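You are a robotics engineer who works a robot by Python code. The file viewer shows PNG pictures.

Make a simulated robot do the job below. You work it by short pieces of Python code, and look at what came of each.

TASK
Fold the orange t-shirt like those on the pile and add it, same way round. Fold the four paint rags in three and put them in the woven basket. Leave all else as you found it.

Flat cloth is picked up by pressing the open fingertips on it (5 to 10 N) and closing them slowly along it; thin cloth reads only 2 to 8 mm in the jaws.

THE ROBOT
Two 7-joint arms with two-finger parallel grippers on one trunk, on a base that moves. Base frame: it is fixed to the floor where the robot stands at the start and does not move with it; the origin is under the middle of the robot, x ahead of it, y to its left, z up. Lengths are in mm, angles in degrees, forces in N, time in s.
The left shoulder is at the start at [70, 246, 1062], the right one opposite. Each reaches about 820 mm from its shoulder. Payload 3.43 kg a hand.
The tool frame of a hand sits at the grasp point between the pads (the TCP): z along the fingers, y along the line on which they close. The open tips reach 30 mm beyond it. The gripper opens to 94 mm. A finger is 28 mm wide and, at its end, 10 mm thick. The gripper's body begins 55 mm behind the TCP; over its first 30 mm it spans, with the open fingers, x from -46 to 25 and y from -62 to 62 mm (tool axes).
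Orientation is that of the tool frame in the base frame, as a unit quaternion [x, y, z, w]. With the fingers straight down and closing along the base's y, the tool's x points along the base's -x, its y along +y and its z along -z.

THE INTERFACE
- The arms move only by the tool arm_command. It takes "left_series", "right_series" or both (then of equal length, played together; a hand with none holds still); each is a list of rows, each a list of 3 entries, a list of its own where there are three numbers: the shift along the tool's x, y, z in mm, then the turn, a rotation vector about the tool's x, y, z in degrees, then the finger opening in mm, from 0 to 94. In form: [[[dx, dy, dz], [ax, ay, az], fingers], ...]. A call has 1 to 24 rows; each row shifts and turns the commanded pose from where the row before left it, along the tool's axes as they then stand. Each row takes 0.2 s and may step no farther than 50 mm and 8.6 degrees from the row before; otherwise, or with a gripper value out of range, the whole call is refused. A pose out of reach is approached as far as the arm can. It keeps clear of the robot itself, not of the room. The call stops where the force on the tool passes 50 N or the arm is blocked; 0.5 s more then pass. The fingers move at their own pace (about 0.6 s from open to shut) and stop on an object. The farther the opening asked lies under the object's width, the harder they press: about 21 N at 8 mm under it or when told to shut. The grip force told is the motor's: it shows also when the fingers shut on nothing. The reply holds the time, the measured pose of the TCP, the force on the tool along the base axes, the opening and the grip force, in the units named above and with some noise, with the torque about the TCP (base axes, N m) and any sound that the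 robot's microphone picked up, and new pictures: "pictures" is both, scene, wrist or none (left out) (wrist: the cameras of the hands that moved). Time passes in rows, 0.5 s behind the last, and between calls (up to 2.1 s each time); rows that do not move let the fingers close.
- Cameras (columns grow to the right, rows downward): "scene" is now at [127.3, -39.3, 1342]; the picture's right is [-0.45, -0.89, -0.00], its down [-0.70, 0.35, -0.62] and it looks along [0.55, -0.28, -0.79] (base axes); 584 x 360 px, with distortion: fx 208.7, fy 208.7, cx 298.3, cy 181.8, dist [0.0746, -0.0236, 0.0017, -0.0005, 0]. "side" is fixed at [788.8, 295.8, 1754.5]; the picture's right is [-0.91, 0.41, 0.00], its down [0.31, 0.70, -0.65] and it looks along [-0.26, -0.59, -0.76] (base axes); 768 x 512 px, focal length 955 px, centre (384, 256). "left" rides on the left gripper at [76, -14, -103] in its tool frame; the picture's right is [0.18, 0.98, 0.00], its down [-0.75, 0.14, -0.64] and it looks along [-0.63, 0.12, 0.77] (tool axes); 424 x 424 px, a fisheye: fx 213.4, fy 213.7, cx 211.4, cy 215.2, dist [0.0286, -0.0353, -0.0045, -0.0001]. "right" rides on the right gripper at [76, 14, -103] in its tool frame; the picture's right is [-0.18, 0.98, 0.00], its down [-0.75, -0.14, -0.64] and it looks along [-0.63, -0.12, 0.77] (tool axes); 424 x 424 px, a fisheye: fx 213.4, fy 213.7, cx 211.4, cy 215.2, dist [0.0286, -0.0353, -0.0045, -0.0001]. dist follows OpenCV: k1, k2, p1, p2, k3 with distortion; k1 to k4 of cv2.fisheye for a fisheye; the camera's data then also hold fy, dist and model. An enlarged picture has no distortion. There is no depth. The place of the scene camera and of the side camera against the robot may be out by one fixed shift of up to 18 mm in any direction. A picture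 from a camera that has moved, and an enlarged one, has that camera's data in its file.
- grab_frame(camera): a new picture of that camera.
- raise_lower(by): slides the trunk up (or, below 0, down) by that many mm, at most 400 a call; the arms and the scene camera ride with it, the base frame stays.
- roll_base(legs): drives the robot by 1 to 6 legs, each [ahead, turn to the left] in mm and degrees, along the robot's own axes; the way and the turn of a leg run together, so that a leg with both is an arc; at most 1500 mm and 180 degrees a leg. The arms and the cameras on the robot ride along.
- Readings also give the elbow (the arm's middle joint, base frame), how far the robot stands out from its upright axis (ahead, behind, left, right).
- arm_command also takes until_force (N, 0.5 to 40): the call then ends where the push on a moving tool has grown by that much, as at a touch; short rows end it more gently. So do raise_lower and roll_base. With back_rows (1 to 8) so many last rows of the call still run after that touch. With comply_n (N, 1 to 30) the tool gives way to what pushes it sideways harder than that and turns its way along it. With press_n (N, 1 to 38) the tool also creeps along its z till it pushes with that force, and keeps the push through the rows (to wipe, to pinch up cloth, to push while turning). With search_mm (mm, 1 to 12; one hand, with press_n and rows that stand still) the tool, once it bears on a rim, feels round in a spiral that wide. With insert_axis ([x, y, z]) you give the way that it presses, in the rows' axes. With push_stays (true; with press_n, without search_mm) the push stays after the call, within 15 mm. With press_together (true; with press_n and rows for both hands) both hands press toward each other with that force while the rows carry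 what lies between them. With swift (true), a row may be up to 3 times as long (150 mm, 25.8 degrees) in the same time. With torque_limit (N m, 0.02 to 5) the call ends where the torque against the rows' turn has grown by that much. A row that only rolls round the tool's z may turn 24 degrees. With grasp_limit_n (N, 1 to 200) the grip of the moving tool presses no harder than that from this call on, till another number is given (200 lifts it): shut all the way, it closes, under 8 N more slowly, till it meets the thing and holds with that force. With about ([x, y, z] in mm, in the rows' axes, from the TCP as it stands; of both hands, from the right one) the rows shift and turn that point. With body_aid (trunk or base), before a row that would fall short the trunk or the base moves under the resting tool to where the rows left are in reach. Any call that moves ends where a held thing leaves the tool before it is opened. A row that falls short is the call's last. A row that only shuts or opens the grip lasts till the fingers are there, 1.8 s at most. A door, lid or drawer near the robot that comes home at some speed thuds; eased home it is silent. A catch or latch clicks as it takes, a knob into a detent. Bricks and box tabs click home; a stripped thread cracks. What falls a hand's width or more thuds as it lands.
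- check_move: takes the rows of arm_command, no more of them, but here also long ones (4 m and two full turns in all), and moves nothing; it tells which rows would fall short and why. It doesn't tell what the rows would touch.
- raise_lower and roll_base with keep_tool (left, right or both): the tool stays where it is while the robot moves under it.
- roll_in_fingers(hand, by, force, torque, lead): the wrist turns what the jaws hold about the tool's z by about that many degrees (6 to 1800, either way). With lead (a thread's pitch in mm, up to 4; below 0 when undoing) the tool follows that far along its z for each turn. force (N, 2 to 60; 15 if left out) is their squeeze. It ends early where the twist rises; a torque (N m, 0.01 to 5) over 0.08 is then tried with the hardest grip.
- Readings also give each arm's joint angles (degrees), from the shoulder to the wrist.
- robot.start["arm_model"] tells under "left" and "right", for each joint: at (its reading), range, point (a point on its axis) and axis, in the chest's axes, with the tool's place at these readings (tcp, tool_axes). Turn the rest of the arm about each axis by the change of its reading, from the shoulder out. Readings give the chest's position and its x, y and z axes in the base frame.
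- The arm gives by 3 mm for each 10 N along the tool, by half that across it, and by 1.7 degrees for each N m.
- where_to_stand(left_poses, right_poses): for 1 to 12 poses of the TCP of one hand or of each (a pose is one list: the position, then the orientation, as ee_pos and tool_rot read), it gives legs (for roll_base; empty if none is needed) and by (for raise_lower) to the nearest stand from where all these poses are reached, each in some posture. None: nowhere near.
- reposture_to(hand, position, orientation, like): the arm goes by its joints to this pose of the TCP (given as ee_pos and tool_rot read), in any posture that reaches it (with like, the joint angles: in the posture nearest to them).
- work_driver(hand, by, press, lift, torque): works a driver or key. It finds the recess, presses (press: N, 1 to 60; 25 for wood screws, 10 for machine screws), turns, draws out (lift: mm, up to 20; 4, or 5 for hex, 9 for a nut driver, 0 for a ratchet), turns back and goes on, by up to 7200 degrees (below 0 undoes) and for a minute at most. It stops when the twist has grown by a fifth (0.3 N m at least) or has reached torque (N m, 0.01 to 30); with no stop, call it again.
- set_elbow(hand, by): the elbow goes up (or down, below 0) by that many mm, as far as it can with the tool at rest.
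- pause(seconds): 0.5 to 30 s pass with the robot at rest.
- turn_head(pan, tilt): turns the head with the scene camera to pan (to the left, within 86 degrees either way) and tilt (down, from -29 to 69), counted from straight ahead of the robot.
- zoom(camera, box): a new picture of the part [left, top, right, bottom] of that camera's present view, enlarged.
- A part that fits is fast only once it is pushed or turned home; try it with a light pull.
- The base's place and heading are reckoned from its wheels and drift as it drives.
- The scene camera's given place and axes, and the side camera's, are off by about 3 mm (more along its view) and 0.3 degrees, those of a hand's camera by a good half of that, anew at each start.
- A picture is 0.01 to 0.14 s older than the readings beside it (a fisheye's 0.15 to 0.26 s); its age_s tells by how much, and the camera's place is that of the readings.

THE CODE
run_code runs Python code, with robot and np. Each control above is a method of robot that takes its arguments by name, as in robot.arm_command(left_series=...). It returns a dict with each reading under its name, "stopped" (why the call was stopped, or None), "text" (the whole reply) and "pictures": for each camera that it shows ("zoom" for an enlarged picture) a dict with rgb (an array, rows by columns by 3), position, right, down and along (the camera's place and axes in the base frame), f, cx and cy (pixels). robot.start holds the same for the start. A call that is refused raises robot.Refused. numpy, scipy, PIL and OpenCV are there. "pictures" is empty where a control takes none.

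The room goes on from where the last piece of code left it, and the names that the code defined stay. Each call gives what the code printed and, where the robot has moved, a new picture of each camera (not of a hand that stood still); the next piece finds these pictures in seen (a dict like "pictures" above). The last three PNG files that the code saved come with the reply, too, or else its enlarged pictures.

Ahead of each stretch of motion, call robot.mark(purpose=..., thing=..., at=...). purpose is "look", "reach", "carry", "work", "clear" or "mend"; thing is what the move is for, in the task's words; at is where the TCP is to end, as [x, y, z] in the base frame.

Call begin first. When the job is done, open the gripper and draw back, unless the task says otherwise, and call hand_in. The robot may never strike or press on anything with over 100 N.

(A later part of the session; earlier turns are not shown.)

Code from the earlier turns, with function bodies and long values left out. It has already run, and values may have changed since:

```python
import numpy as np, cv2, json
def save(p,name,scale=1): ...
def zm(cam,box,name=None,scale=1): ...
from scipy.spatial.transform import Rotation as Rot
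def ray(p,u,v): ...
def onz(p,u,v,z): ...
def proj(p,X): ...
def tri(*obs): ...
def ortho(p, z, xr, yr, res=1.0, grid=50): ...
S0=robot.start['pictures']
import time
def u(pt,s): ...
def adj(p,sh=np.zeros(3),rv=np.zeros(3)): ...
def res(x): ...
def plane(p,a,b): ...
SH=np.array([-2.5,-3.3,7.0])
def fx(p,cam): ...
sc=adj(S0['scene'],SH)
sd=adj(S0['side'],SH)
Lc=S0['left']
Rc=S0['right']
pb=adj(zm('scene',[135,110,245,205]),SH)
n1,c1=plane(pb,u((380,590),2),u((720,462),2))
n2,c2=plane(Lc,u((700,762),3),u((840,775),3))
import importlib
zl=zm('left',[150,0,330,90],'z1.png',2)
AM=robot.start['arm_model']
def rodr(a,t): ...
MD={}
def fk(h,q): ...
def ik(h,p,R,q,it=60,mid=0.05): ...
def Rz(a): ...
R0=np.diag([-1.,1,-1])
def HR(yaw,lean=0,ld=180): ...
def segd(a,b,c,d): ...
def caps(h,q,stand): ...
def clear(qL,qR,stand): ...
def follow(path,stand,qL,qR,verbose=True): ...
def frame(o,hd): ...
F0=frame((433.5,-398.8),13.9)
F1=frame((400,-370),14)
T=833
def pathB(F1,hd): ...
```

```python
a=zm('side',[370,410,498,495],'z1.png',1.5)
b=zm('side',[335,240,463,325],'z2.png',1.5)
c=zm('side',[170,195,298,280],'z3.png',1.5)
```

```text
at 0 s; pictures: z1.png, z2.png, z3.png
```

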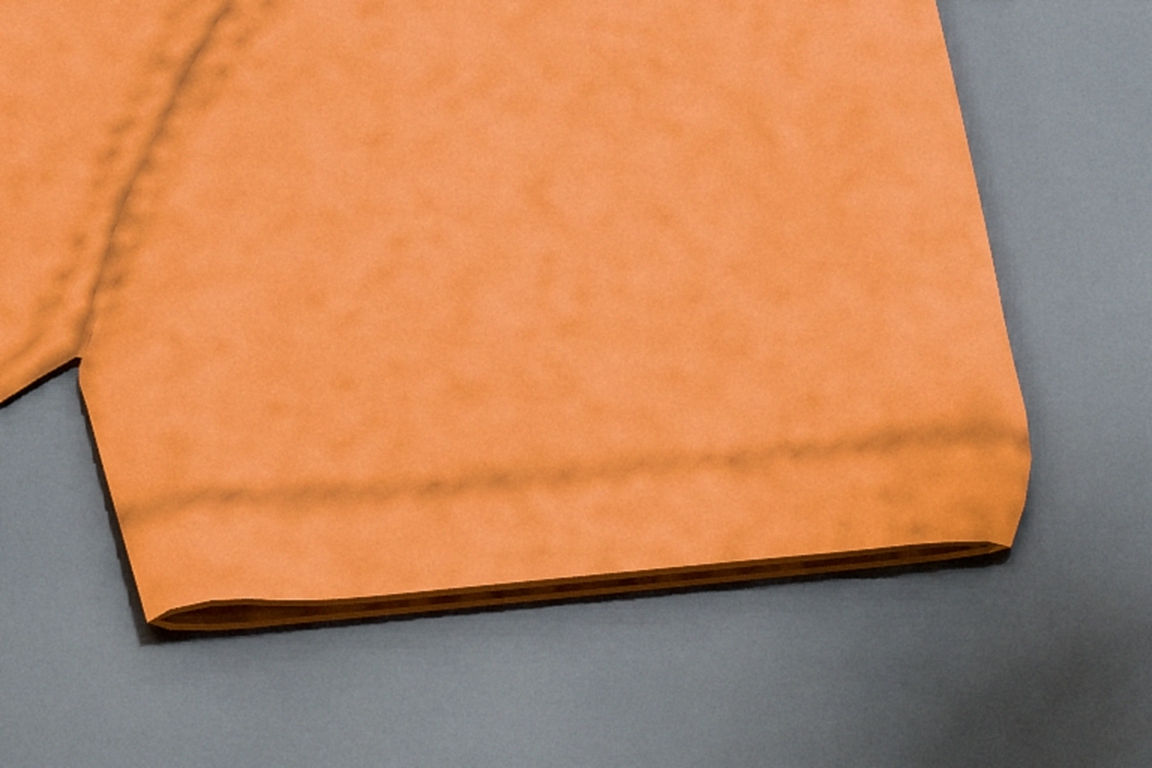

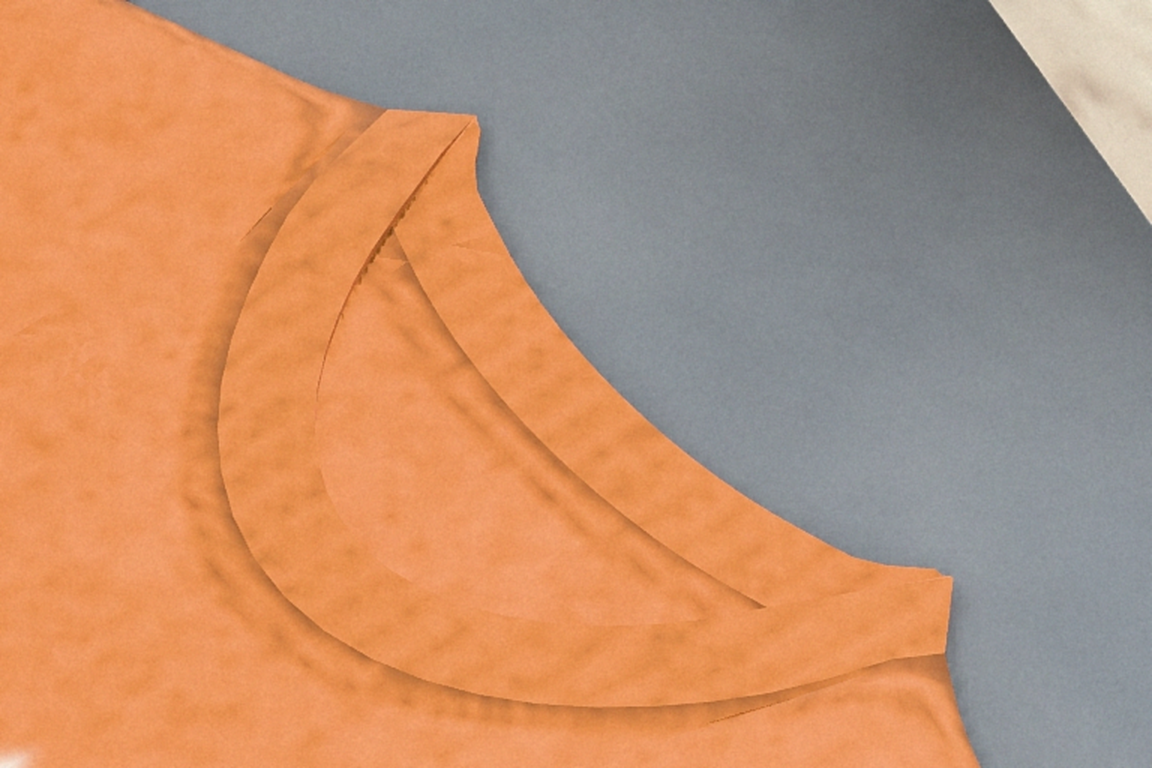

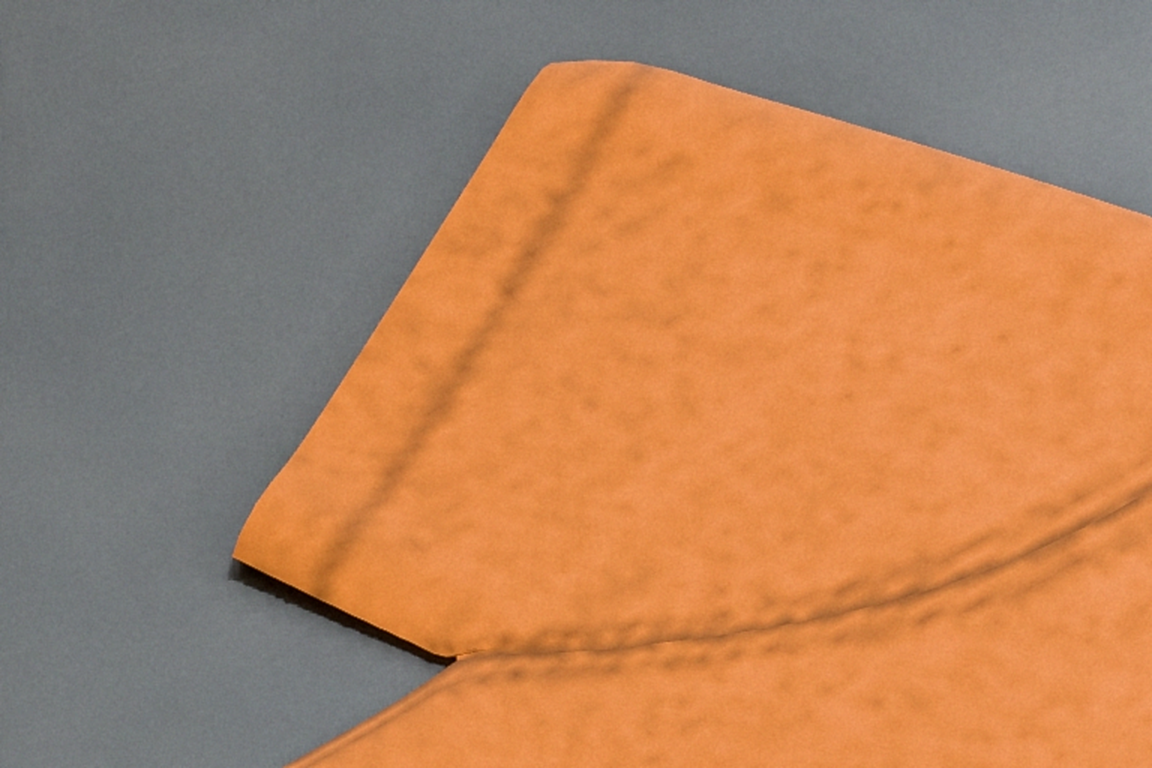

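```python
from scipy.interpolate import PchipInterpolator, CubicSpline
from scipy.spatial.transform import Slerp
last=dict(robot.start)
GR={'left':94,'right':94}
def upd(r,quiet=False):
    for k,v in r.items():
        if k not in('pictures',): last[k]=v
    if not quiet: brief(r)
    return r
def brief(r=None):
    r=r or last
    s='t=%.1f stopped=%s'%(last['clock'],r.get('stopped'))
    for h in('left','right'):
        s+='\n  %s p=%s F=%s grip=%.1f gf=%.0f'%(h[0],last[h+'_ee_pos'],last[h+'_contact_force'],last[h+'_grip_width'],last[h+'_gripper_force'])
    known=('clock','left_','right_','trunk travel','robot x','stands out','chest ','head pan')
    ex=[l for l in r['text'].split('\n') if l.strip() and not l.startswith(known)]
    print(s,*ex,sep='\n  ')
def pose(h): return np.array(last[h+'_ee_pos'],float),Rot.from_quat(last[h+'_tool_rot']).as_matrix()
def stand():
    b=last['robot x, y, heading']; c=last['chest position']; ax=np.array(last['chest axes'])
    return (c[0],c[1],np.degrees(np.arctan2(ax[0][1],ax[0][0])),c[2])
def qnow(h): return np.radians(last[h+'_joint angles'])
def torows(h,seq,start=None):
    p,R=start or pose(h); rows=[]
    for (p2,R2,g) in seq:
        d=R.T@(np.array(p2)-p); w=np.degrees(Rot.from_matrix(R.T@R2).as_rotvec())
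        rows.append([[round(float(x),2) for x in d],[round(float(x),3) for x in w],float(round(g,1))]); p,R=np.array(p2,float),R2
    return rows
def curve(W,step=40,dang=7.5,ease=True,n=None,starts=None):
    """W: {hand:[(p,R,grip),...]} equal numbers of waypoints -> sampled synchronous paths"""
    hs=list(W); K=len(W[hs[0]]); P={};Rs={};G={}
    for h in hs:
        p0,r0=(starts or {}).get(h) or pose(h)
        P[h]=np.array([p0]+[np.array(w[0],float) for w in W[h]]); rr=[r0]; g=[GR[h]]
        for w in W[h]:
            rr.append(rr[-1] if w[1] is None else w[1]); g.append(g[-1] if len(w)<3 or w[2] is None else w[2])
        Rs[h]=Rot.from_matrix(rr); G[h]=np.array(g,float)
    seg=np.array([max(max(np.linalg.norm(P[h][k+1]-P[h][k])/step,np.degrees((Rs[h][k].inv()*Rs[h][k+1]).magnitude())/dang) for h in hs) for k in range(K)])
    t=np.r_[0,np.cumsum(np.maximum(seg,0.3))]
    N=n or max(1,int(np.ceil(t[-1]+(1.5 if ease and t[-1]>1.2 else 0))))
    while True:
        v=np.ones(N)
        if ease and N>=4: v[0]=.45; v[1]=.85; v[-1]=.35; v[-2]=.75
        s=np.minimum(np.cumsum(v)/v.sum()*t[-1],t[-1]); out={}; ok=True
        for h in hs:
            pp=(PchipInterpolator(t,P[h])(s) if K>1 else P[h][0]+(P[h][1]-P[h][0])*(s/t[-1])[:,None]); rr=Slerp(t,Rs[h])(s).as_matrix(); gg=np.interp(s,t,G[h])
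            out[h]=list(zip(pp,rr,gg))
            for r in torows(h,out[h],(P[h][0],Rs[h][0].as_matrix())):
                if np.linalg.norm(r[0])>49.5 or np.linalg.norm(r[1])>8.5: ok=False
        if ok: return out
        N+=1
def sim(seqs,every=3):
    n=len(next(iter(seqs.values()))); path=[(k,seqs['left'][k][:2] if 'left' in seqs else None,seqs['right'][k][:2] if 'right' in seqs else None) for k in range(n)]
    qL,qR,out=follow(path,stand(),qnow('left'),qnow('right'),False)
    print('rows',n,'model: err',round(max(o[0] for o in out)),round(max(o[1] for o in out)),{k:min(o[2][k] for o in out) for k in out[0][2]},np.degrees(qL).round().astype(int),np.degrees(qR).round().astype(int))
def chk(seqs):
    sim(seqs); n=len(next(iter(seqs.values())))
    idx=list(range(n)) if n<=24 else sorted(set(np.linspace(0,n-1,24).round().astype(int)))
    r=robot.check_move(**{h+'_series':torows(h,[s[i] for i in idx]) for h,s in seqs.items()})
    print('check:',r['text']); return r
def play(seqs,quiet=False,**kw):
    n=len(next(iter(seqs.values()))); rows={h:torows(h,s) for h,s in seqs.items()}
    nc=int(np.ceil(n/24)); m=int(np.ceil(n/nc))
    for a in range(0,n,m):
        r=robot.arm_command(**{h+'_series':rows[h][a:a+m] for h in rows},**kw)
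        for h in rows: GR[h]=rows[h][min(a+m,n)-1][2]
        upd(r,True)
        if r['stopped']: break
    if not quiet or r['stopped']: brief(r)
    for h,s in seqs.items():
        e=np.linalg.norm(pose(h)[0]-s[-1][0])
        if e>5: print('  !!',h,'is off the aim by',round(e,1))
    return r
def go(L=None,R=None,step=40,dang=7.5,n=None,dry=False,quiet=False,ease=True,**kw):
    W={}
    if L: W['left']=L
    if R: W['right']=R
    s=curve(W,step,dang,ease,n)
    if dry: chk(s); return s
    return play(s,quiet,**kw)
def mark(p,t,at): robot.mark(purpose=p,thing=t,at=[float(round(x)) for x in at])
def grab(cam):
    r=robot.grab_frame(camera=cam); return fx(r['pictures'][cam],cam)
def zoomf(cam,box,name=None,scale=1): return fx(zm(cam,[int(round(b)) for b in box],name,scale),cam)
save(np.hstack([ortho(Rc,0,(-900,700),(-1800,400),3,200),ortho(sd,0,(-900,700),(-1800,400),3,200)]),'o1.png')
F1=frame((400,-355),5)
def pathB(F1,hd):
    return [('pinch',(F0(405,-92,T),HR(14)),(F0(45,-92,T),HR(14))),
 ('up1',(F1(385,-170,T+170),HR(hd,15,170)),(F1(25,-170,T+170),HR(hd))),
 ('up2',(F1(370,-270,T+350),HR(hd,25,170)),(F1(10,-270,T+350),HR(hd))),
 ('mid',(F1(390,-80,T+175),HR(hd,15,170)),(F1(30,-80,T+175),HR(hd))),
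 ('down',(F1(400,75,T+10),HR(hd)),(F1(40,75,T+10),HR(hd))),
 ('flap0',(F1(430,-150,T),HR(hd)),(F1(115,-235,T),HR(hd))),
 ('flap1',(F1(430,-92,T+60),HR(hd)),(F1(115,-92,T+140),HR(hd))),
 ('flap2',(F1(430,-34,T+10),HR(hd)),(F1(115,51,T+10),HR(hd)))]
for st in [(180,-215,-50,1180),(170,-240,-45,1180)]:
    print(st); follow(pathB(F1,5),st,MD['left']['q0'],MD['right']['q0'])
```

```text
(180, -215, -50, 1180)
pinch err 0 0 {'arms': 212, 'shelf': 52, 'wall': 58, 'table': 168, 'body': 169} [  99   49   47   72   91   68 -119] [ 88   2  67  88 -69 -79  45]
up1 err 0 0 {'arms': 188, 'shelf': 53, 'wall': 139, 'table': 317, 'body': 160} [ 120   39   46   85   79   79 -110] [110  20  74 108 -48 -91  55]
up2 err 0 0 {'arms': 175, 'shelf': 46, 'wall': 153, 'table': 317, 'body': 222} [ 126   16   50   55   81   97 -126] [ 126   26   77   90  -20 -115   45]
mid err 0 0 {'arms': 188, 'shelf': 51, 'wall': 137, 'table': 317, 'body': 84} [ 132   56   40  103   70   82 -110] [116   9  74 112 -45 -84  65]
down err 0 0 {'arms': 111, 'shelf': 78, 'wall': 112, 'table': 178, 'body': 37} [ 126   81   26  105   68   73 -123] [ 85 -17  68 100 -74 -84  88]
flap0 err 0 0 {'arms': 174, 'shelf': 69, 'wall': 73, 'table': 168, 'body': 213} [  95   33   46   56  100   70 -131] [ 82   5  74  70 -68 -85  37]
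flap1 err 0 0 {'arms': 173, 'shelf': 27, 'wall': 75, 'table': 228, 'body': 150} [ 110   47   42   77   93   73 -127] [ 99  -2  79  89 -52 -95  63]
flap2 err 0 0 {'arms': 132, 'shelf': 47, 'wall': 77, 'table': 178, 'body': 79} [ 108   56   39   84   88   66 -124] [ 74 -19  76  81 -75 -96  77]
(170, -240, -45, 1180)
pinch err 0 0 {'arms': 212, 'shelf': 63, 'wall': 58, 'table': 168, 'body': 167} [  96   43   49   67   92   69 -124] [ 89   4  66  91 -70 -78  51]
up1 err 0 0 {'arms': 188, 'shelf': 53, 'wall': 139, 'table': 317, 'body': 145} [ 118   35   48   82   80   78 -113] [111  22  73 112 -49 -89  61]
up2 err 0 0 {'arms': 175, 'shelf': 46, 'wall': 153, 'table': 317, 'body': 218} [ 124   12   52   51   82   96 -129] [ 128   31   76   96  -19 -114   50]
mid err 0 0 {'arms': 188, 'shelf': 51, 'wall': 138, 'table': 317, 'body': 73} [ 129   52   42  100   73   80 -112] [117  10  74 114 -45 -83  70]
down err 0 0 {'arms': 110, 'shelf': 80, 'wall': 112, 'table': 178, 'body': 40} [ 120   73   31  101   74   69 -126] [ 85 -18  69  98 -74 -84  93]
flap0 err 0 0 {'arms': 174, 'shelf': 79, 'wall': 73, 'table': 168, 'body': 221} [  92   28   50   50   99   73 -136] [ 83   9  73  77 -69 -84  43]
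flap1 err 0 0 {'arms': 173, 'shelf': 34, 'wall': 75, 'table': 228, 'body': 143} [ 106   43   46   72   93   75 -132] [100   0  79  92 -52 -94  68]
flap2 err 0 0 {'arms': 129, 'shelf': 58, 'wall': 78, 'table': 178, 'body': 81} [ 104   51   44   79   89   67 -129] [ 72 -19  77  80 -76 -97  82]
at 0 s; pictures: o1.png
```

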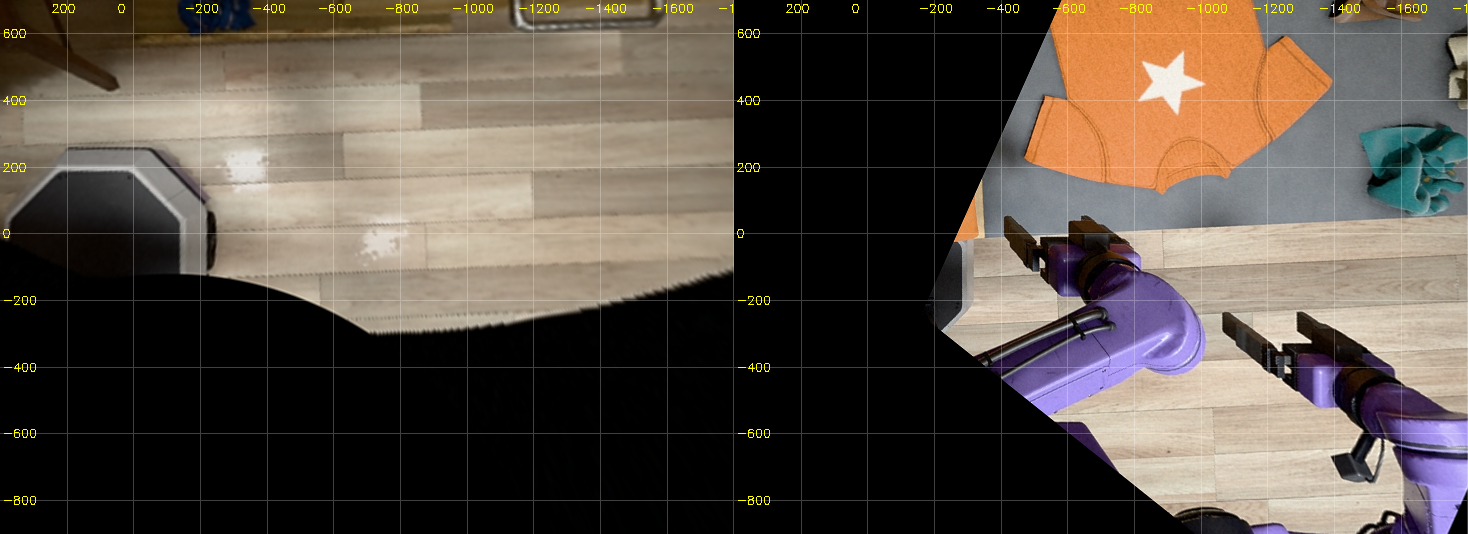

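```python
mark('reach','orange t-shirt',(420,-610,1100))
t0=time.time()
r=upd(robot.raise_lower(by=110))
r=upd(robot.roll_base(legs=[[0,-50.3],[280,0]]))
print(r['text']); print(time.time()-t0)
```

```text
t=2.0 stopped=None
  l p=[442.8, -79.5, 1104.3] F=[0.1, -0.5, -0.7] grip=93.9 gf=0
  r p=[295.6, -396.4, 1076.7] F=[-0.6, 0.5, -0.4] grip=93.9 gf=0
t=6.4 stopped=None
  l p=[374.1, -628.6, 1105.8] F=[-0.4, -0.3, -0.1] grip=93.9 gf=0
  r p=[33.2, -700.9, 1077.6] F=[-1.1, 0.2, -0.2] grip=93.9 gf=0
clock: 6.4
left_ee_pos: [374.1, -628.6, 1105.8]
left_tool_rot: [0.446, 0.895, -0.001, 0.002]
left_contact_force: [-0.4, -0.3, -0.1]
left_moment: [0.06, -0.05, -0.01]
left_grip_width: 93.9
left_gripper_force: 0.0
left_joint angles: [123.5, 2.4, 73.2, 82.2, 95.6, 98.2, -137.9]
left_elbow: [548.0, -344.0, 1325.0]
right_ee_pos: [33.2, -700.9, 1077.6]
right_tool_rot: [0.448, 0.894, 0.002, 0.001]
right_contact_force: [-1.1, 0.2, -0.2]
right_moment: [-0.04, -0.14, 0.01]
right_grip_width: 93.9
right_gripper_force: 0.1
right_joint angles: [123.5, 108.6, 80.7, 137.0, -19.5, -148.4, 91.9]
right_elbow: [-239.0, -563.0, 1132.0]
trunk travel left (down, up): [-752.0, 88.0]
robot x, y, heading: [176.6, -228.5, -52.8]
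stands out: [500.0, 270.0, 310.0, 600.0]
chest position: [171.5, -226.8, 1172.2]
chest axes: [[0.6017, -0.7988, 0.0024], [0.7988, 0.6017, 0.0001], [-0.0015, 0.0019, 1.0]]
head pan, tilt: [-26.8, 51.8]
5.668665409088135
at 6 s; pictures: scene, right, left, side
```

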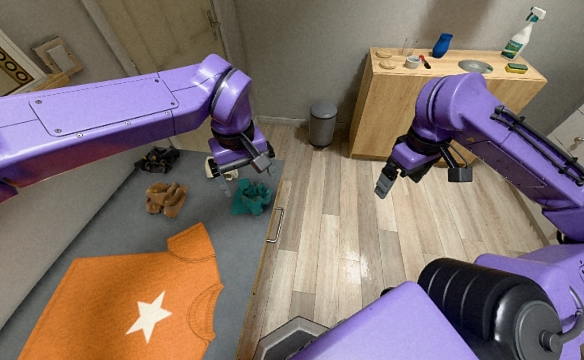

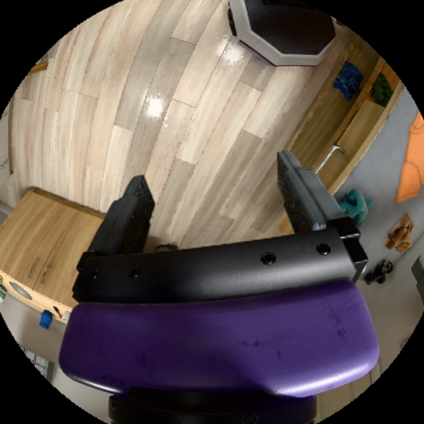

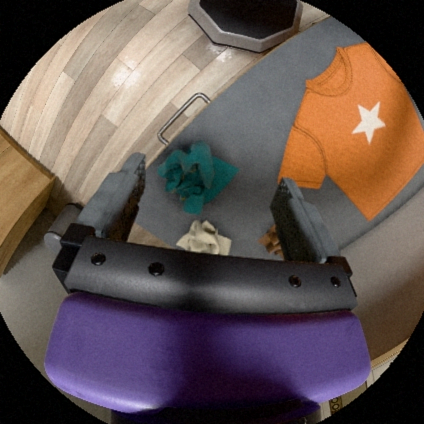

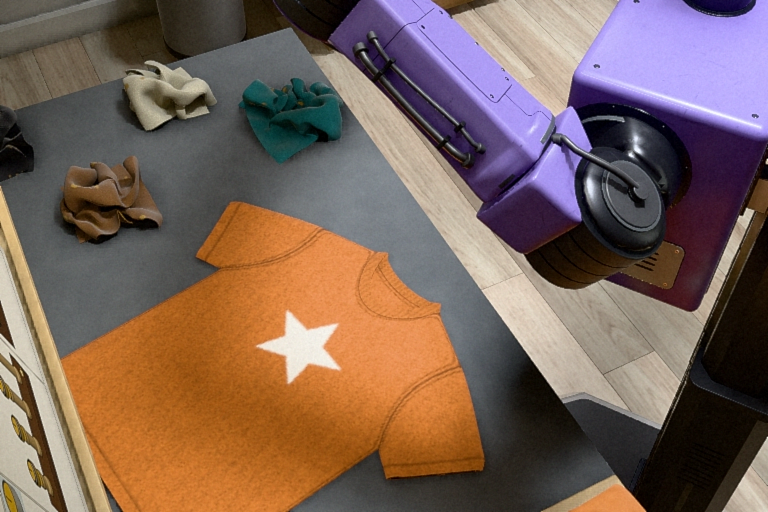

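```python
P1={k:fx(v,k) for k,v in seen.items()}
mark('look','orange t-shirt',last['left_ee_pos'])
r=upd(robot.turn_head(pan=22,tilt=55),True)
sc1=fx(r['pictures']['scene'],'scene'); print(sc1['position'])
a=ortho(sc1,805,(350,1000),(-1000,-50),1.5); b=ortho(P1['left'],805,(350,1000),(-1000,-50),1.5); c=ortho(P1['side'],805,(350,1000),(-1000,-50),1.5); d=ortho(P1['scene'],805,(350,1000),(-1000,-50),1.5)
save(np.vstack([np.hstack([a,b]),np.hstack([c,d])]),'o1.png')
def starfit(p,z=805,xr=(520,690),yr=(-450,-270)):
    im=ortho(p,z,xr,yr,0.5,0).astype(float); m=(im[...,2]/(im[...,0]+1)>0.62)&(im[...,0]>120)
    n,lab,st,ce=cv2.connectedComponentsWithStats(m.astype(np.uint8)); k=1+st[1:,4].argmax(); rr,cc=np.nonzero(lab==k)
    X=xr[1]-rr*.5; Y=yr[1]-cc*.5; w=(X-X.mean())+1j*(Y-Y.mean())
    return round(X.mean(),1),round(Y.mean(),1),round(np.sqrt(len(X))*.5,1),round(np.degrees(np.angle((w**5).sum()))/5,1)
for n,p in [('side',P1['side']),('scene',P1['scene']),('scene1',sc1),('left',P1['left']),('left0',Lc),('scene0',sc)]: print(n,starfit(p))
```

```text
[ 271.2 -314.9 1454.6]
side (np.float64(605.2), np.float64(-357.7), np.float64(66.8), np.float64(-21.9))
scene (np.float64(605.6), np.float64(-366.7), np.float64(65.9), np.float64(-22.8))
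scene1 (np.float64(606.4), np.float64(-364.0), np.float64(66.1), np.float64(-22.5))
left (np.float64(601.0), np.float64(-362.1), np.float64(67.0), np.float64(-22.7))
left0 (np.float64(608.1), np.float64(-361.7), np.float64(69.9), np.float64(-22.2))
scene0 (np.float64(610.2), np.float64(-356.1), np.float64(68.2), np.float64(-22.0))
at 8 s; pictures: scene, side, o1.png
```

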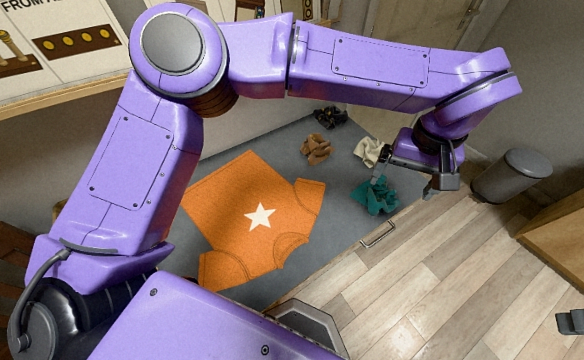

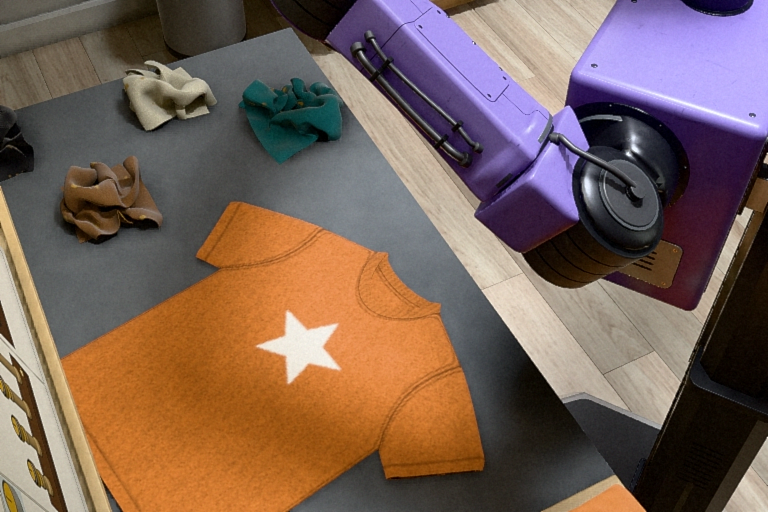

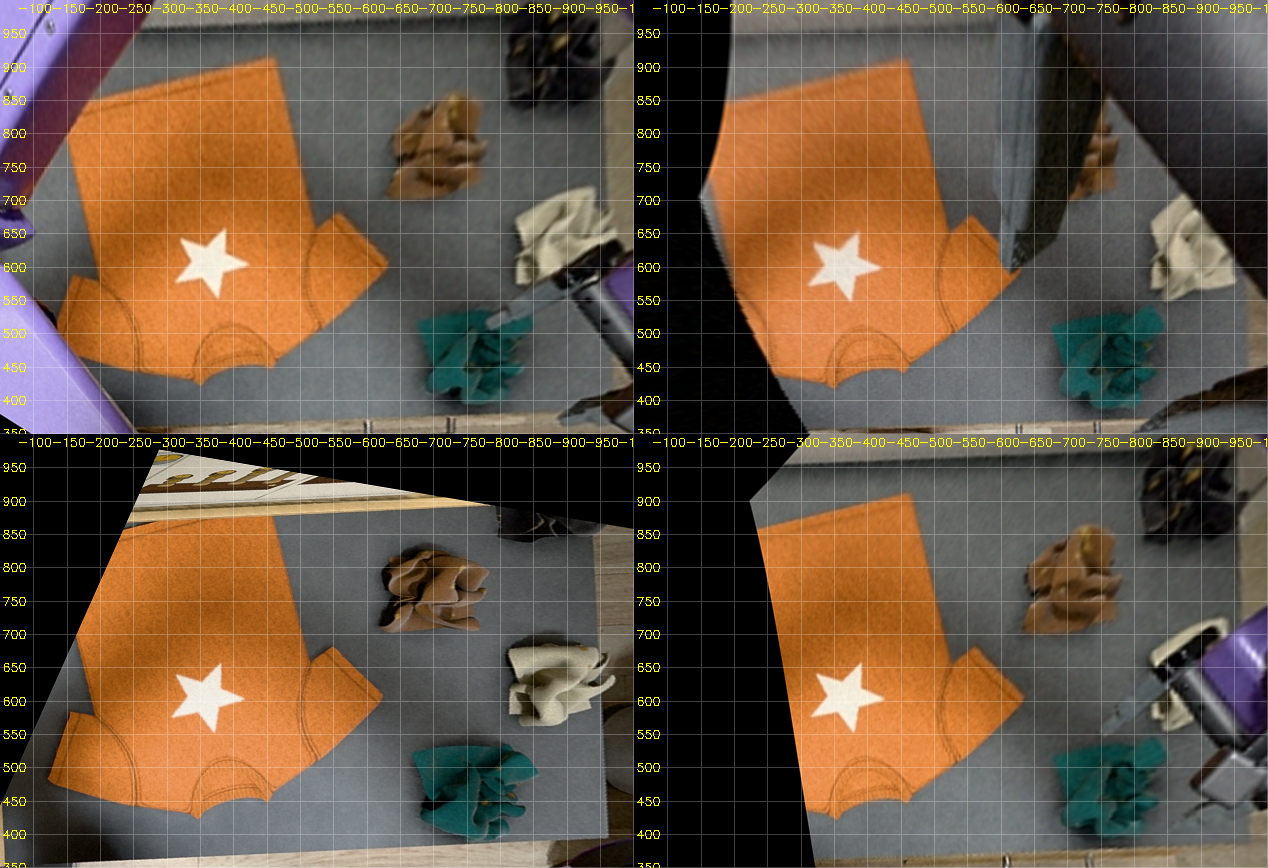

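```python
F0=frame((431,-402),13.3)
pL=F0(405,-92); pR=F0(45,-92); print(pL,pR)
Z=np.array([0,0,1.])
s=go(L=[((640,-500,950),HR(-10),70),(pL+Z*880,HR(13.3),50)],R=[((330,-570,960),HR(-10),70),(pR+Z*880,HR(13.3),50)],step=42,dry=True)
```

```text
[ 846.3020193  -398.36231273    0.        ] [ 495.9576251  -481.18021812    0.        ]
rows 16 model: err 0 0 {'arms': 156, 'shelf': 36, 'wall': 61, 'table': 215, 'body': 135} [ 105   60   51   80   81   78 -121] [ 91  -1  72  88 -63 -86  47]
check: every row is in reach
at 8 s; pictures: scene, side
```

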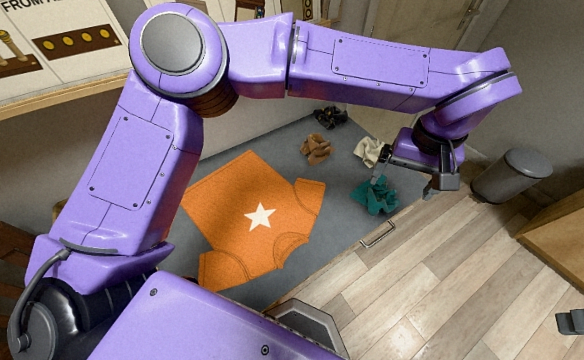

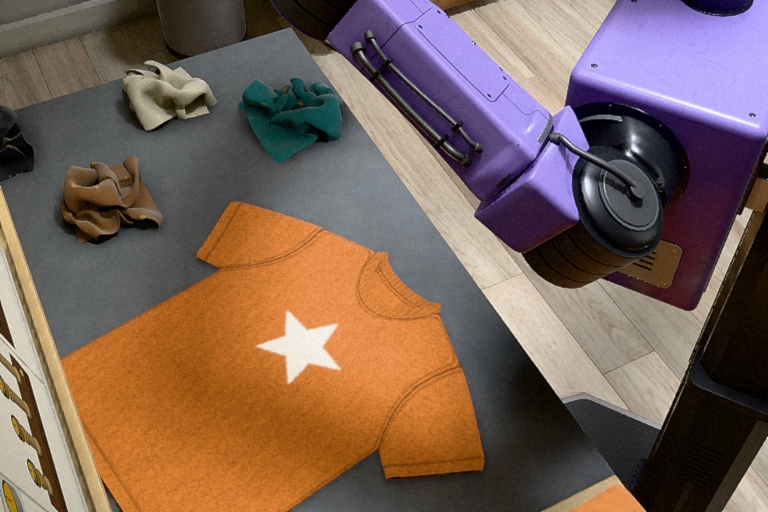

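```python
mark('reach','orange t-shirt',pL+Z*833)
r=go(L=[((640,-500,950),HR(-10,5),70),(pL+Z*878+[-8,0,0],HR(13.3,8,193),50)],R=[((330,-570,960),HR(-10),70),(pR+Z*878,HR(13.3),50)],step=42)
print(last['left_elbow'],last['left_joint angles'],last['right_elbow'],last['right_joint angles'],stand()); print(clear(qnow('left'),qnow('right'),stand()))
def cross(im,pts,xr,yr,res,col=(0,255,0)):
    for p in pts:
        c=(int(round((yr[1]-p[1])/res)),int(round((xr[1]-p[0])/res))); cv2.drawMarker(im,c,col,cv2.MARKER_CROSS,12,1)
    return im
OUT=[(0,54),(36,145),(113,260),(204,201),(192,165),(455,165)]; OUT=OUT+[(a,-c) for a,c in OUT]
Lp=grab('left'); Rp=grab('right')
a=cross(ortho(Lp,805,(650,950),(-550,-250),.5,20),[F0(*q) for q in OUT]+[pL],(650,950),(-550,-250),.5)
b=cross(ortho(Rp,805,(350,650),(-630,-330),.5,20),[F0(*q) for q in OUT]+[pR],(350,650),(-630,-330),.5)
save(np.hstack([a,b]),'o1.png')
```

```text
t=11.8 stopped=None
  l p=[838.2, -398.0, 876.9] F=[-0.7, -0.4, 0.0] grip=51.1 gf=0
  r p=[495.8, -480.5, 877.4] F=[-0.3, 0.2, -0.2] grip=50.2 gf=0
  left joints allow a turn about the tool's z of: [60.0, -280.0]
  right joints allow a turn about the tool's z of: [150.0, -230.0]
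[699.0, -127.0, 1217.0] [113.0, 58.0, 40.6, 87.3, 75.9, 72.7, -109.6] [218.0, -645.0, 1163.0] [90.0, -0.7, 73.5, 88.2, -63.9, -87.3, 48.1] (173.6, -229.0, np.float64(-53.01551094791819), 1171.1)
{'arms': 191, 'shelf': 48, 'wall': 79, 'table': 210, 'body': 159}
at 12 s; pictures: scene, right, left, side, o1.png
```

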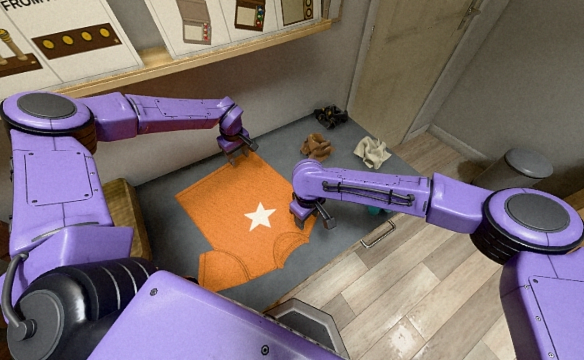

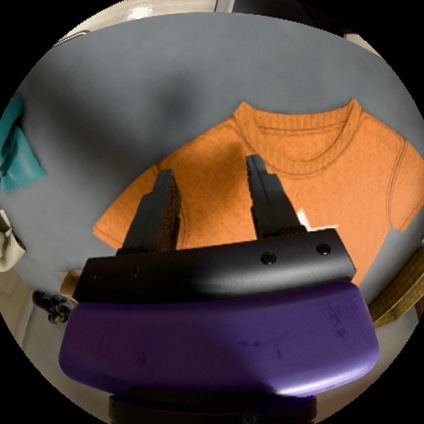

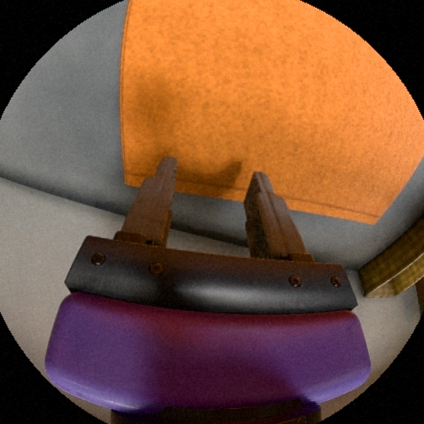

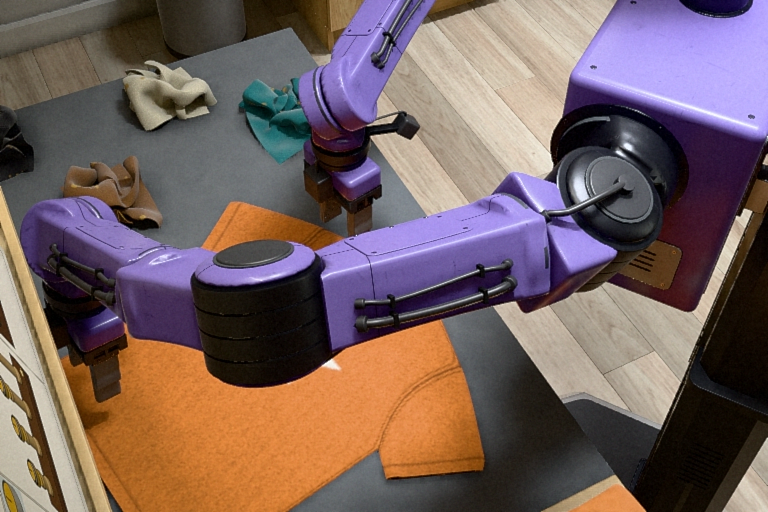

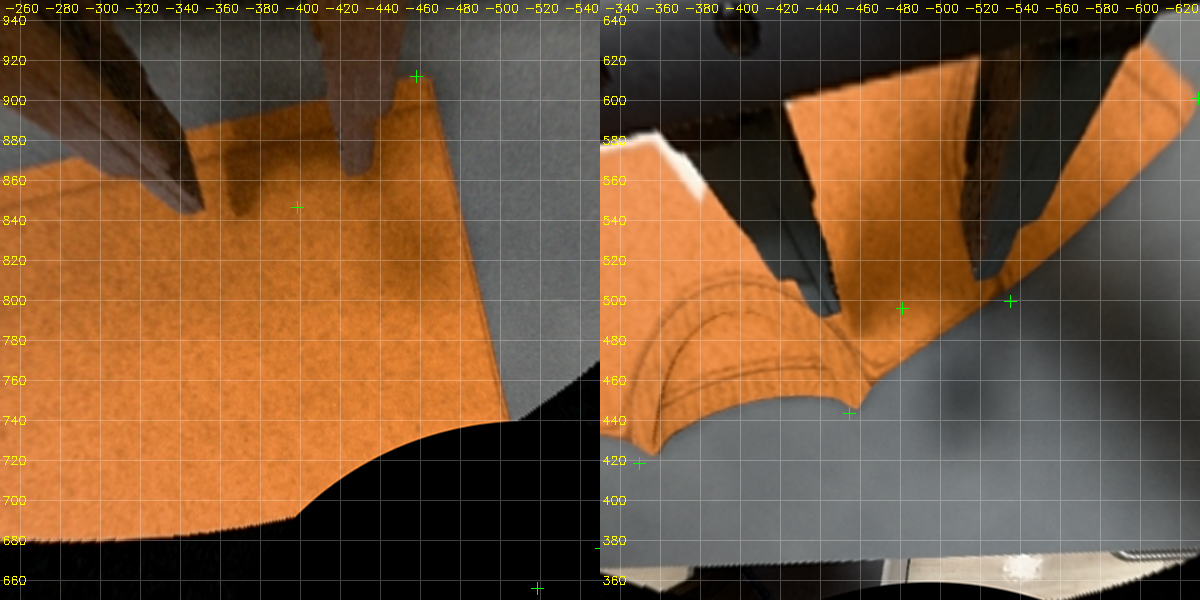

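```python
F0=frame((434,-407),13.2)
pL=F0(405,-92); pR=F0(50,-92)
r=go(L=[(pL+Z*841,HR(13.2),50)],R=[(pR+Z*841,HR(13.2),50)],step=20,quiet=True,pictures='none')
def pinch(hands,f=7,wait=4,st=6,**kw):
    n=max(int(np.ceil((GR[h]-6)/st)) for h in hands); rows={}
    for h in hands:
        g=[GR[h]]*wait+list(np.linspace(GR[h],10,n)[1:])+[0,0]
        rows[h+'_series']=[[[0,0,0],[0,0,0],float(round(x,1))] for x in g]
    r=robot.arm_command(**rows,press_n=f,**kw)
    for h in hands: GR[h]=0
    return upd(r)
brief()
r=pinch(['left','right'],wait=5)
```

```text
t=13.0 stopped=None
  l p=[849.4, -404.7, 840.6] F=[-0.2, -0.4, 0.1] grip=51.1 gf=0
  r p=[504.5, -485.5, 840.8] F=[-0.4, -0.6, 0.1] grip=50.2 gf=0
  left joints allow a turn about the tool's z of: [50.0, -290.0]
  right joints allow a turn about the tool's z of: [140.0, -220.0]
t=18.1 stopped=None
  l p=[848.5, -404.8, 832.9] F=[0.3, 0.5, 7.5] grip=3.7 gf=21
  r p=[503.4, -484.6, 831.7] F=[-0.9, 1.0, 6.7] grip=4.0 gf=21
  left joints allow a turn about the tool's z of: [50.0, -290.0]
  right joints allow a turn about the tool's z of: [140.0, -220.0]
at 18 s; pictures: scene, right, left, side
```

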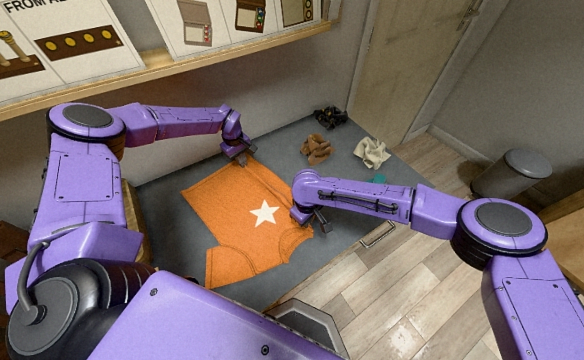

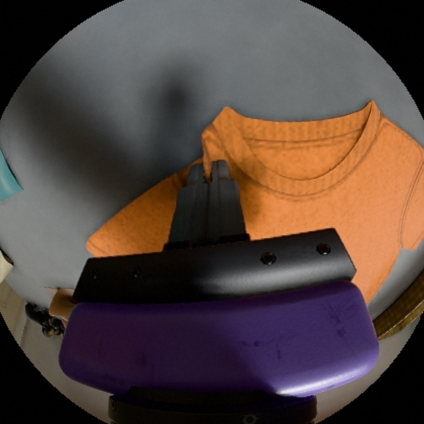

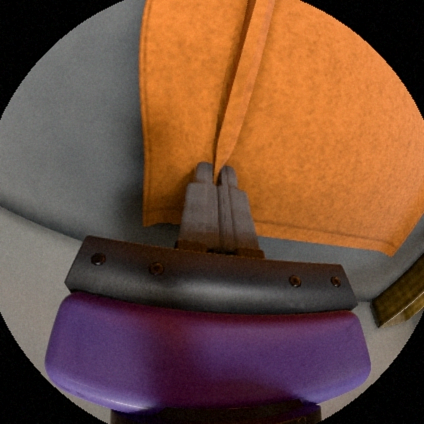

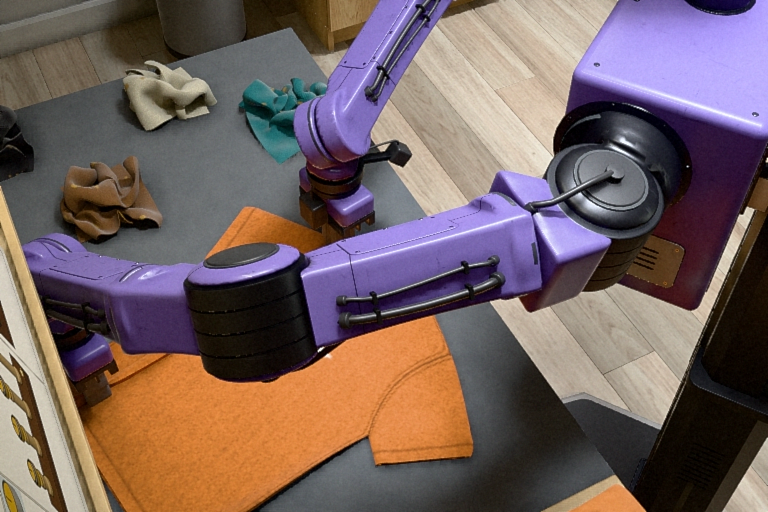

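```python
ZT=802; T=832
span=np.linalg.norm(pose('left')[0]-pose('right')[0]); print(span)
def pair(near,hd,sp,leanL=0,gL=None,gR=None):
    a=np.array([np.cos(np.radians(hd)),np.sin(np.radians(hd)),0]); near=np.array(near,float)
    RL=HR(hd,leanL,180+hd)
    tipL=near+a*sp-Z*20
    return (tipL-RL[:,2]*20,RL,gL),(near,HR(hd),gR)
W=[pair((478,-488,T+45),12,span,2),pair((440,-510,T+150),8,span,8),pair((424,-565,T+270),3,span,12),pair((422,-600,T+352),0,span,12)]
s=go(L=[w[0] for w in W],R=[w[1] for w in W],step=28,dry=True)
print([round(np.linalg.norm(a[0]-b[0]),1) for a,b in zip(s['left'],s['right'])])
```

```text
354.2082579500371
rows 17 model: err 0 0 {'arms': 182, 'shelf': 40, 'wall': 67, 'table': 177, 'body': 145} [ 124   17   51   46   83  112 -145] [ 131   20   75   91  -16 -110   48]
check: every row is in reach
[np.float64(354.1), np.float64(353.8), np.float64(353.4), np.float64(352.9), np.float64(352.4), np.float64(351.9), np.float64(351.4), np.float64(351.0), np.float64(350.7), np.float64(350.4), np.float64(350.2), np.float64(350.1), np.float64(350.0), np.float64(350.0), np.float64(350.0), np.float64(350.0), np.float64(350.1)]
at 18 s; pictures: scene, side
```

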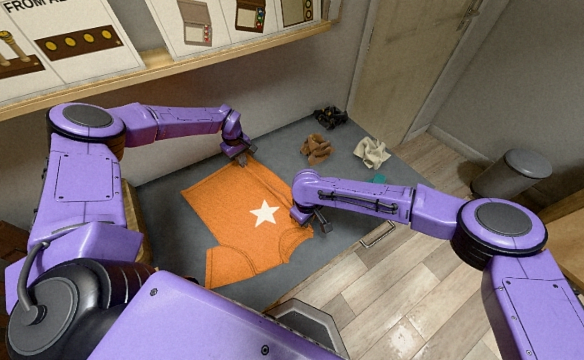

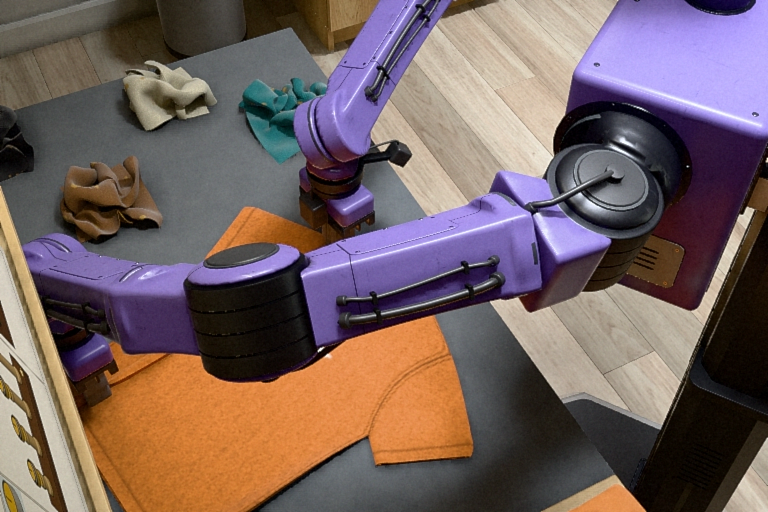

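```python
mark('work','orange t-shirt',s['right'][-1][0])
r=play(s)
print(clear(qnow('left'),qnow('right'),stand()))
a=zoomf('scene',[190,60,400,260],'z1.png',2)
```

```text
t=22.1 stopped=None
  l p=[771.3, -600.5, 1178.6] F=[-0.5, -0.2, -0.7] grip=3.7 gf=21
  r p=[423.1, -600.9, 1181.0] F=[0.0, 0.3, -0.2] grip=4.0 gf=21
  left joints allow a turn about the tool's z of: [20.0, -320.0]
  right joints allow a turn about the tool's z of: [170.0, -270.0]
  !! left is off the aim by 5.0
{'arms': 180, 'shelf': 57, 'wall': 167, 'table': 309, 'body': 196}
at 22 s; pictures: scene, right, left, side, z1.png
```

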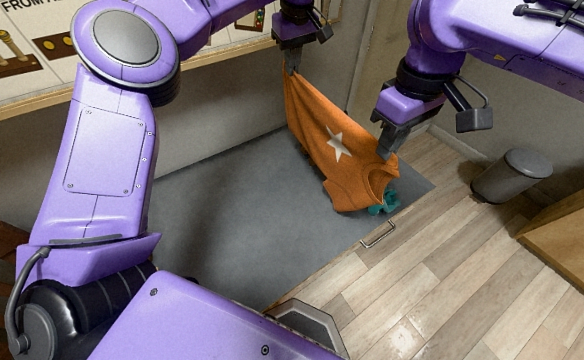

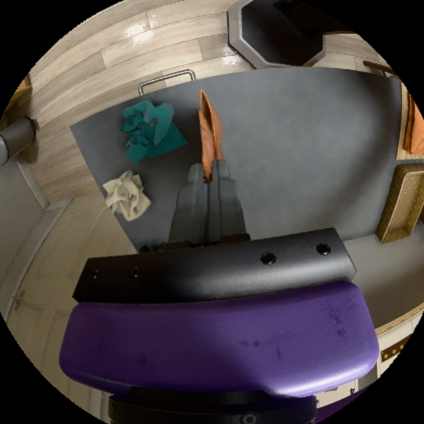

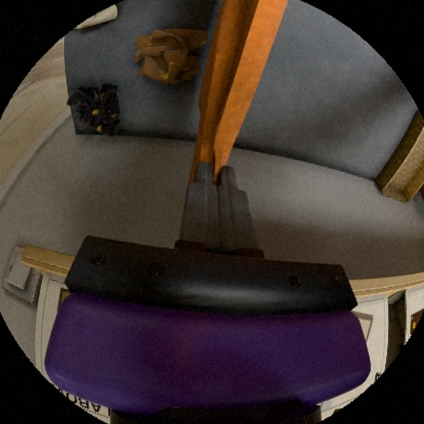

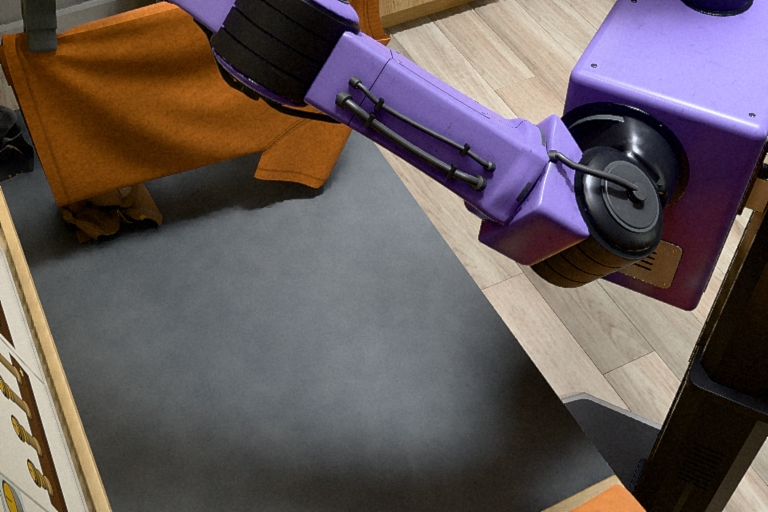

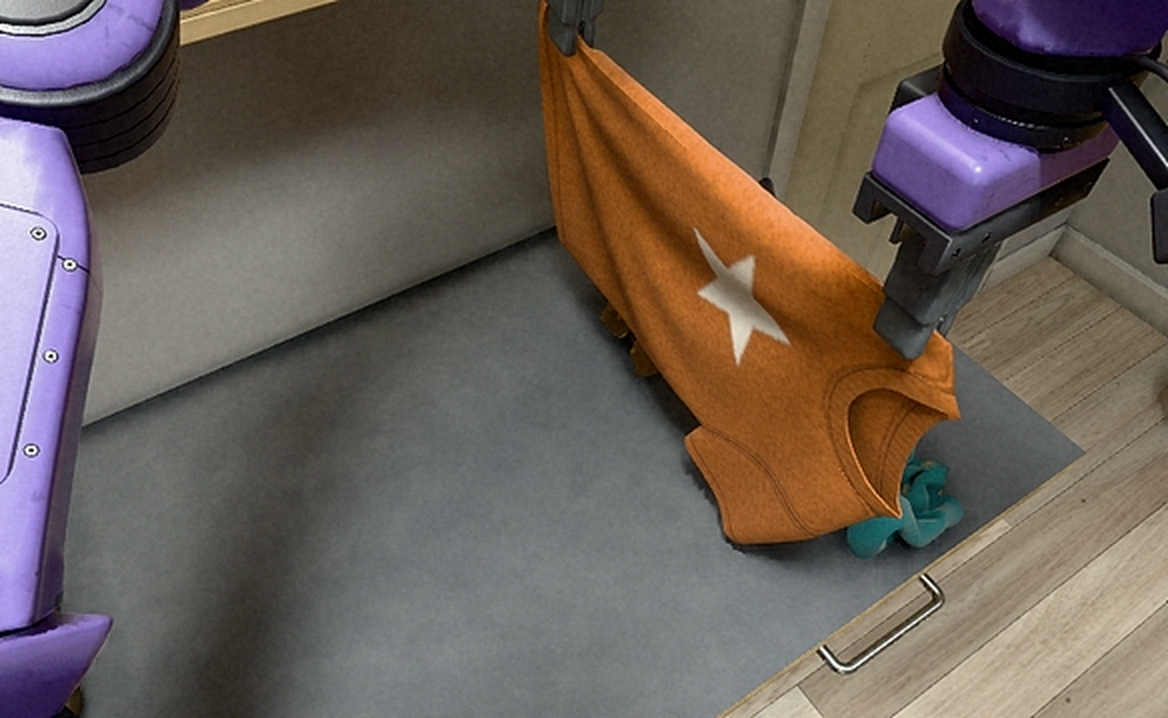

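```python
sdp=grab('side')
print('tip',tri((a,*u((728,540),2)),(sdp,319,187)))
print('inner',tri((a,*u((686,440),2)),(sdp,255,176)))
print('hem',tri((a,*u((562,243),2)),(sdp,57,205)))
b=zoomf('side',[0,0,400,266],'z2.png',1.5)
```

```text
tip (array([ 490.3, -591.5,  814.3]), [0.4, 0.4])
inner (array([ 576.6, -597.4,  866.4]), [1.2, 1.2])
hem (array([ 825.2, -605.7,  912.9]), [3.6, 3.6])
at 24 s; pictures: z2.png
```

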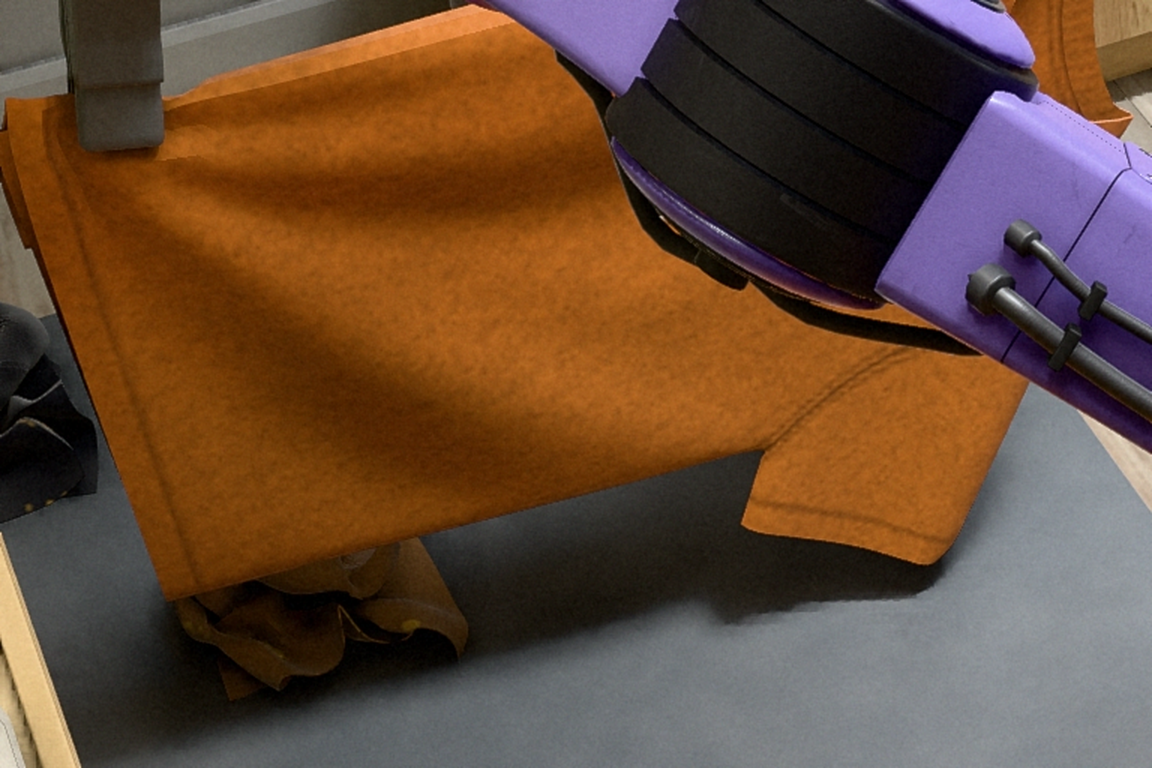

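```python
y0=-601
prof=[(18,339,12),(50,324,12),(95,292,12),(155,238,11),(235,152,8),(305,72,4),(342,24,0),(354,7,0)]
W=[pair((423+14*d/354,y0+d,T+h),-1,span,l) for d,h,l in prof]
s=go(L=[w[0] for w in W],R=[w[1] for w in W],step=26,dry=True)
```

```text
rows 21 model: err 0 0 {'arms': 63, 'shelf': 43, 'wall': 113, 'table': 174, 'body': 18} [ 113   93   45  107   59   81 -135] [  60  -21   79   91  -82 -111   99]
check: right hand would fall short: row 17, 18, 19, 20, 21 (row 17: the arm would meet the robot's body; short by 16.0 mm and 0.0 degrees; no clear posture reaches the last pose from here; it does with the base -100.0 mm ahead and 0.0 to the left; it does with the tool turned by [11.0, 10.0, 0.0] degrees about the base axes; with body_aid the robot looks for a place from which the rows are in reach)
at 24 s; pictures: scene, side
```

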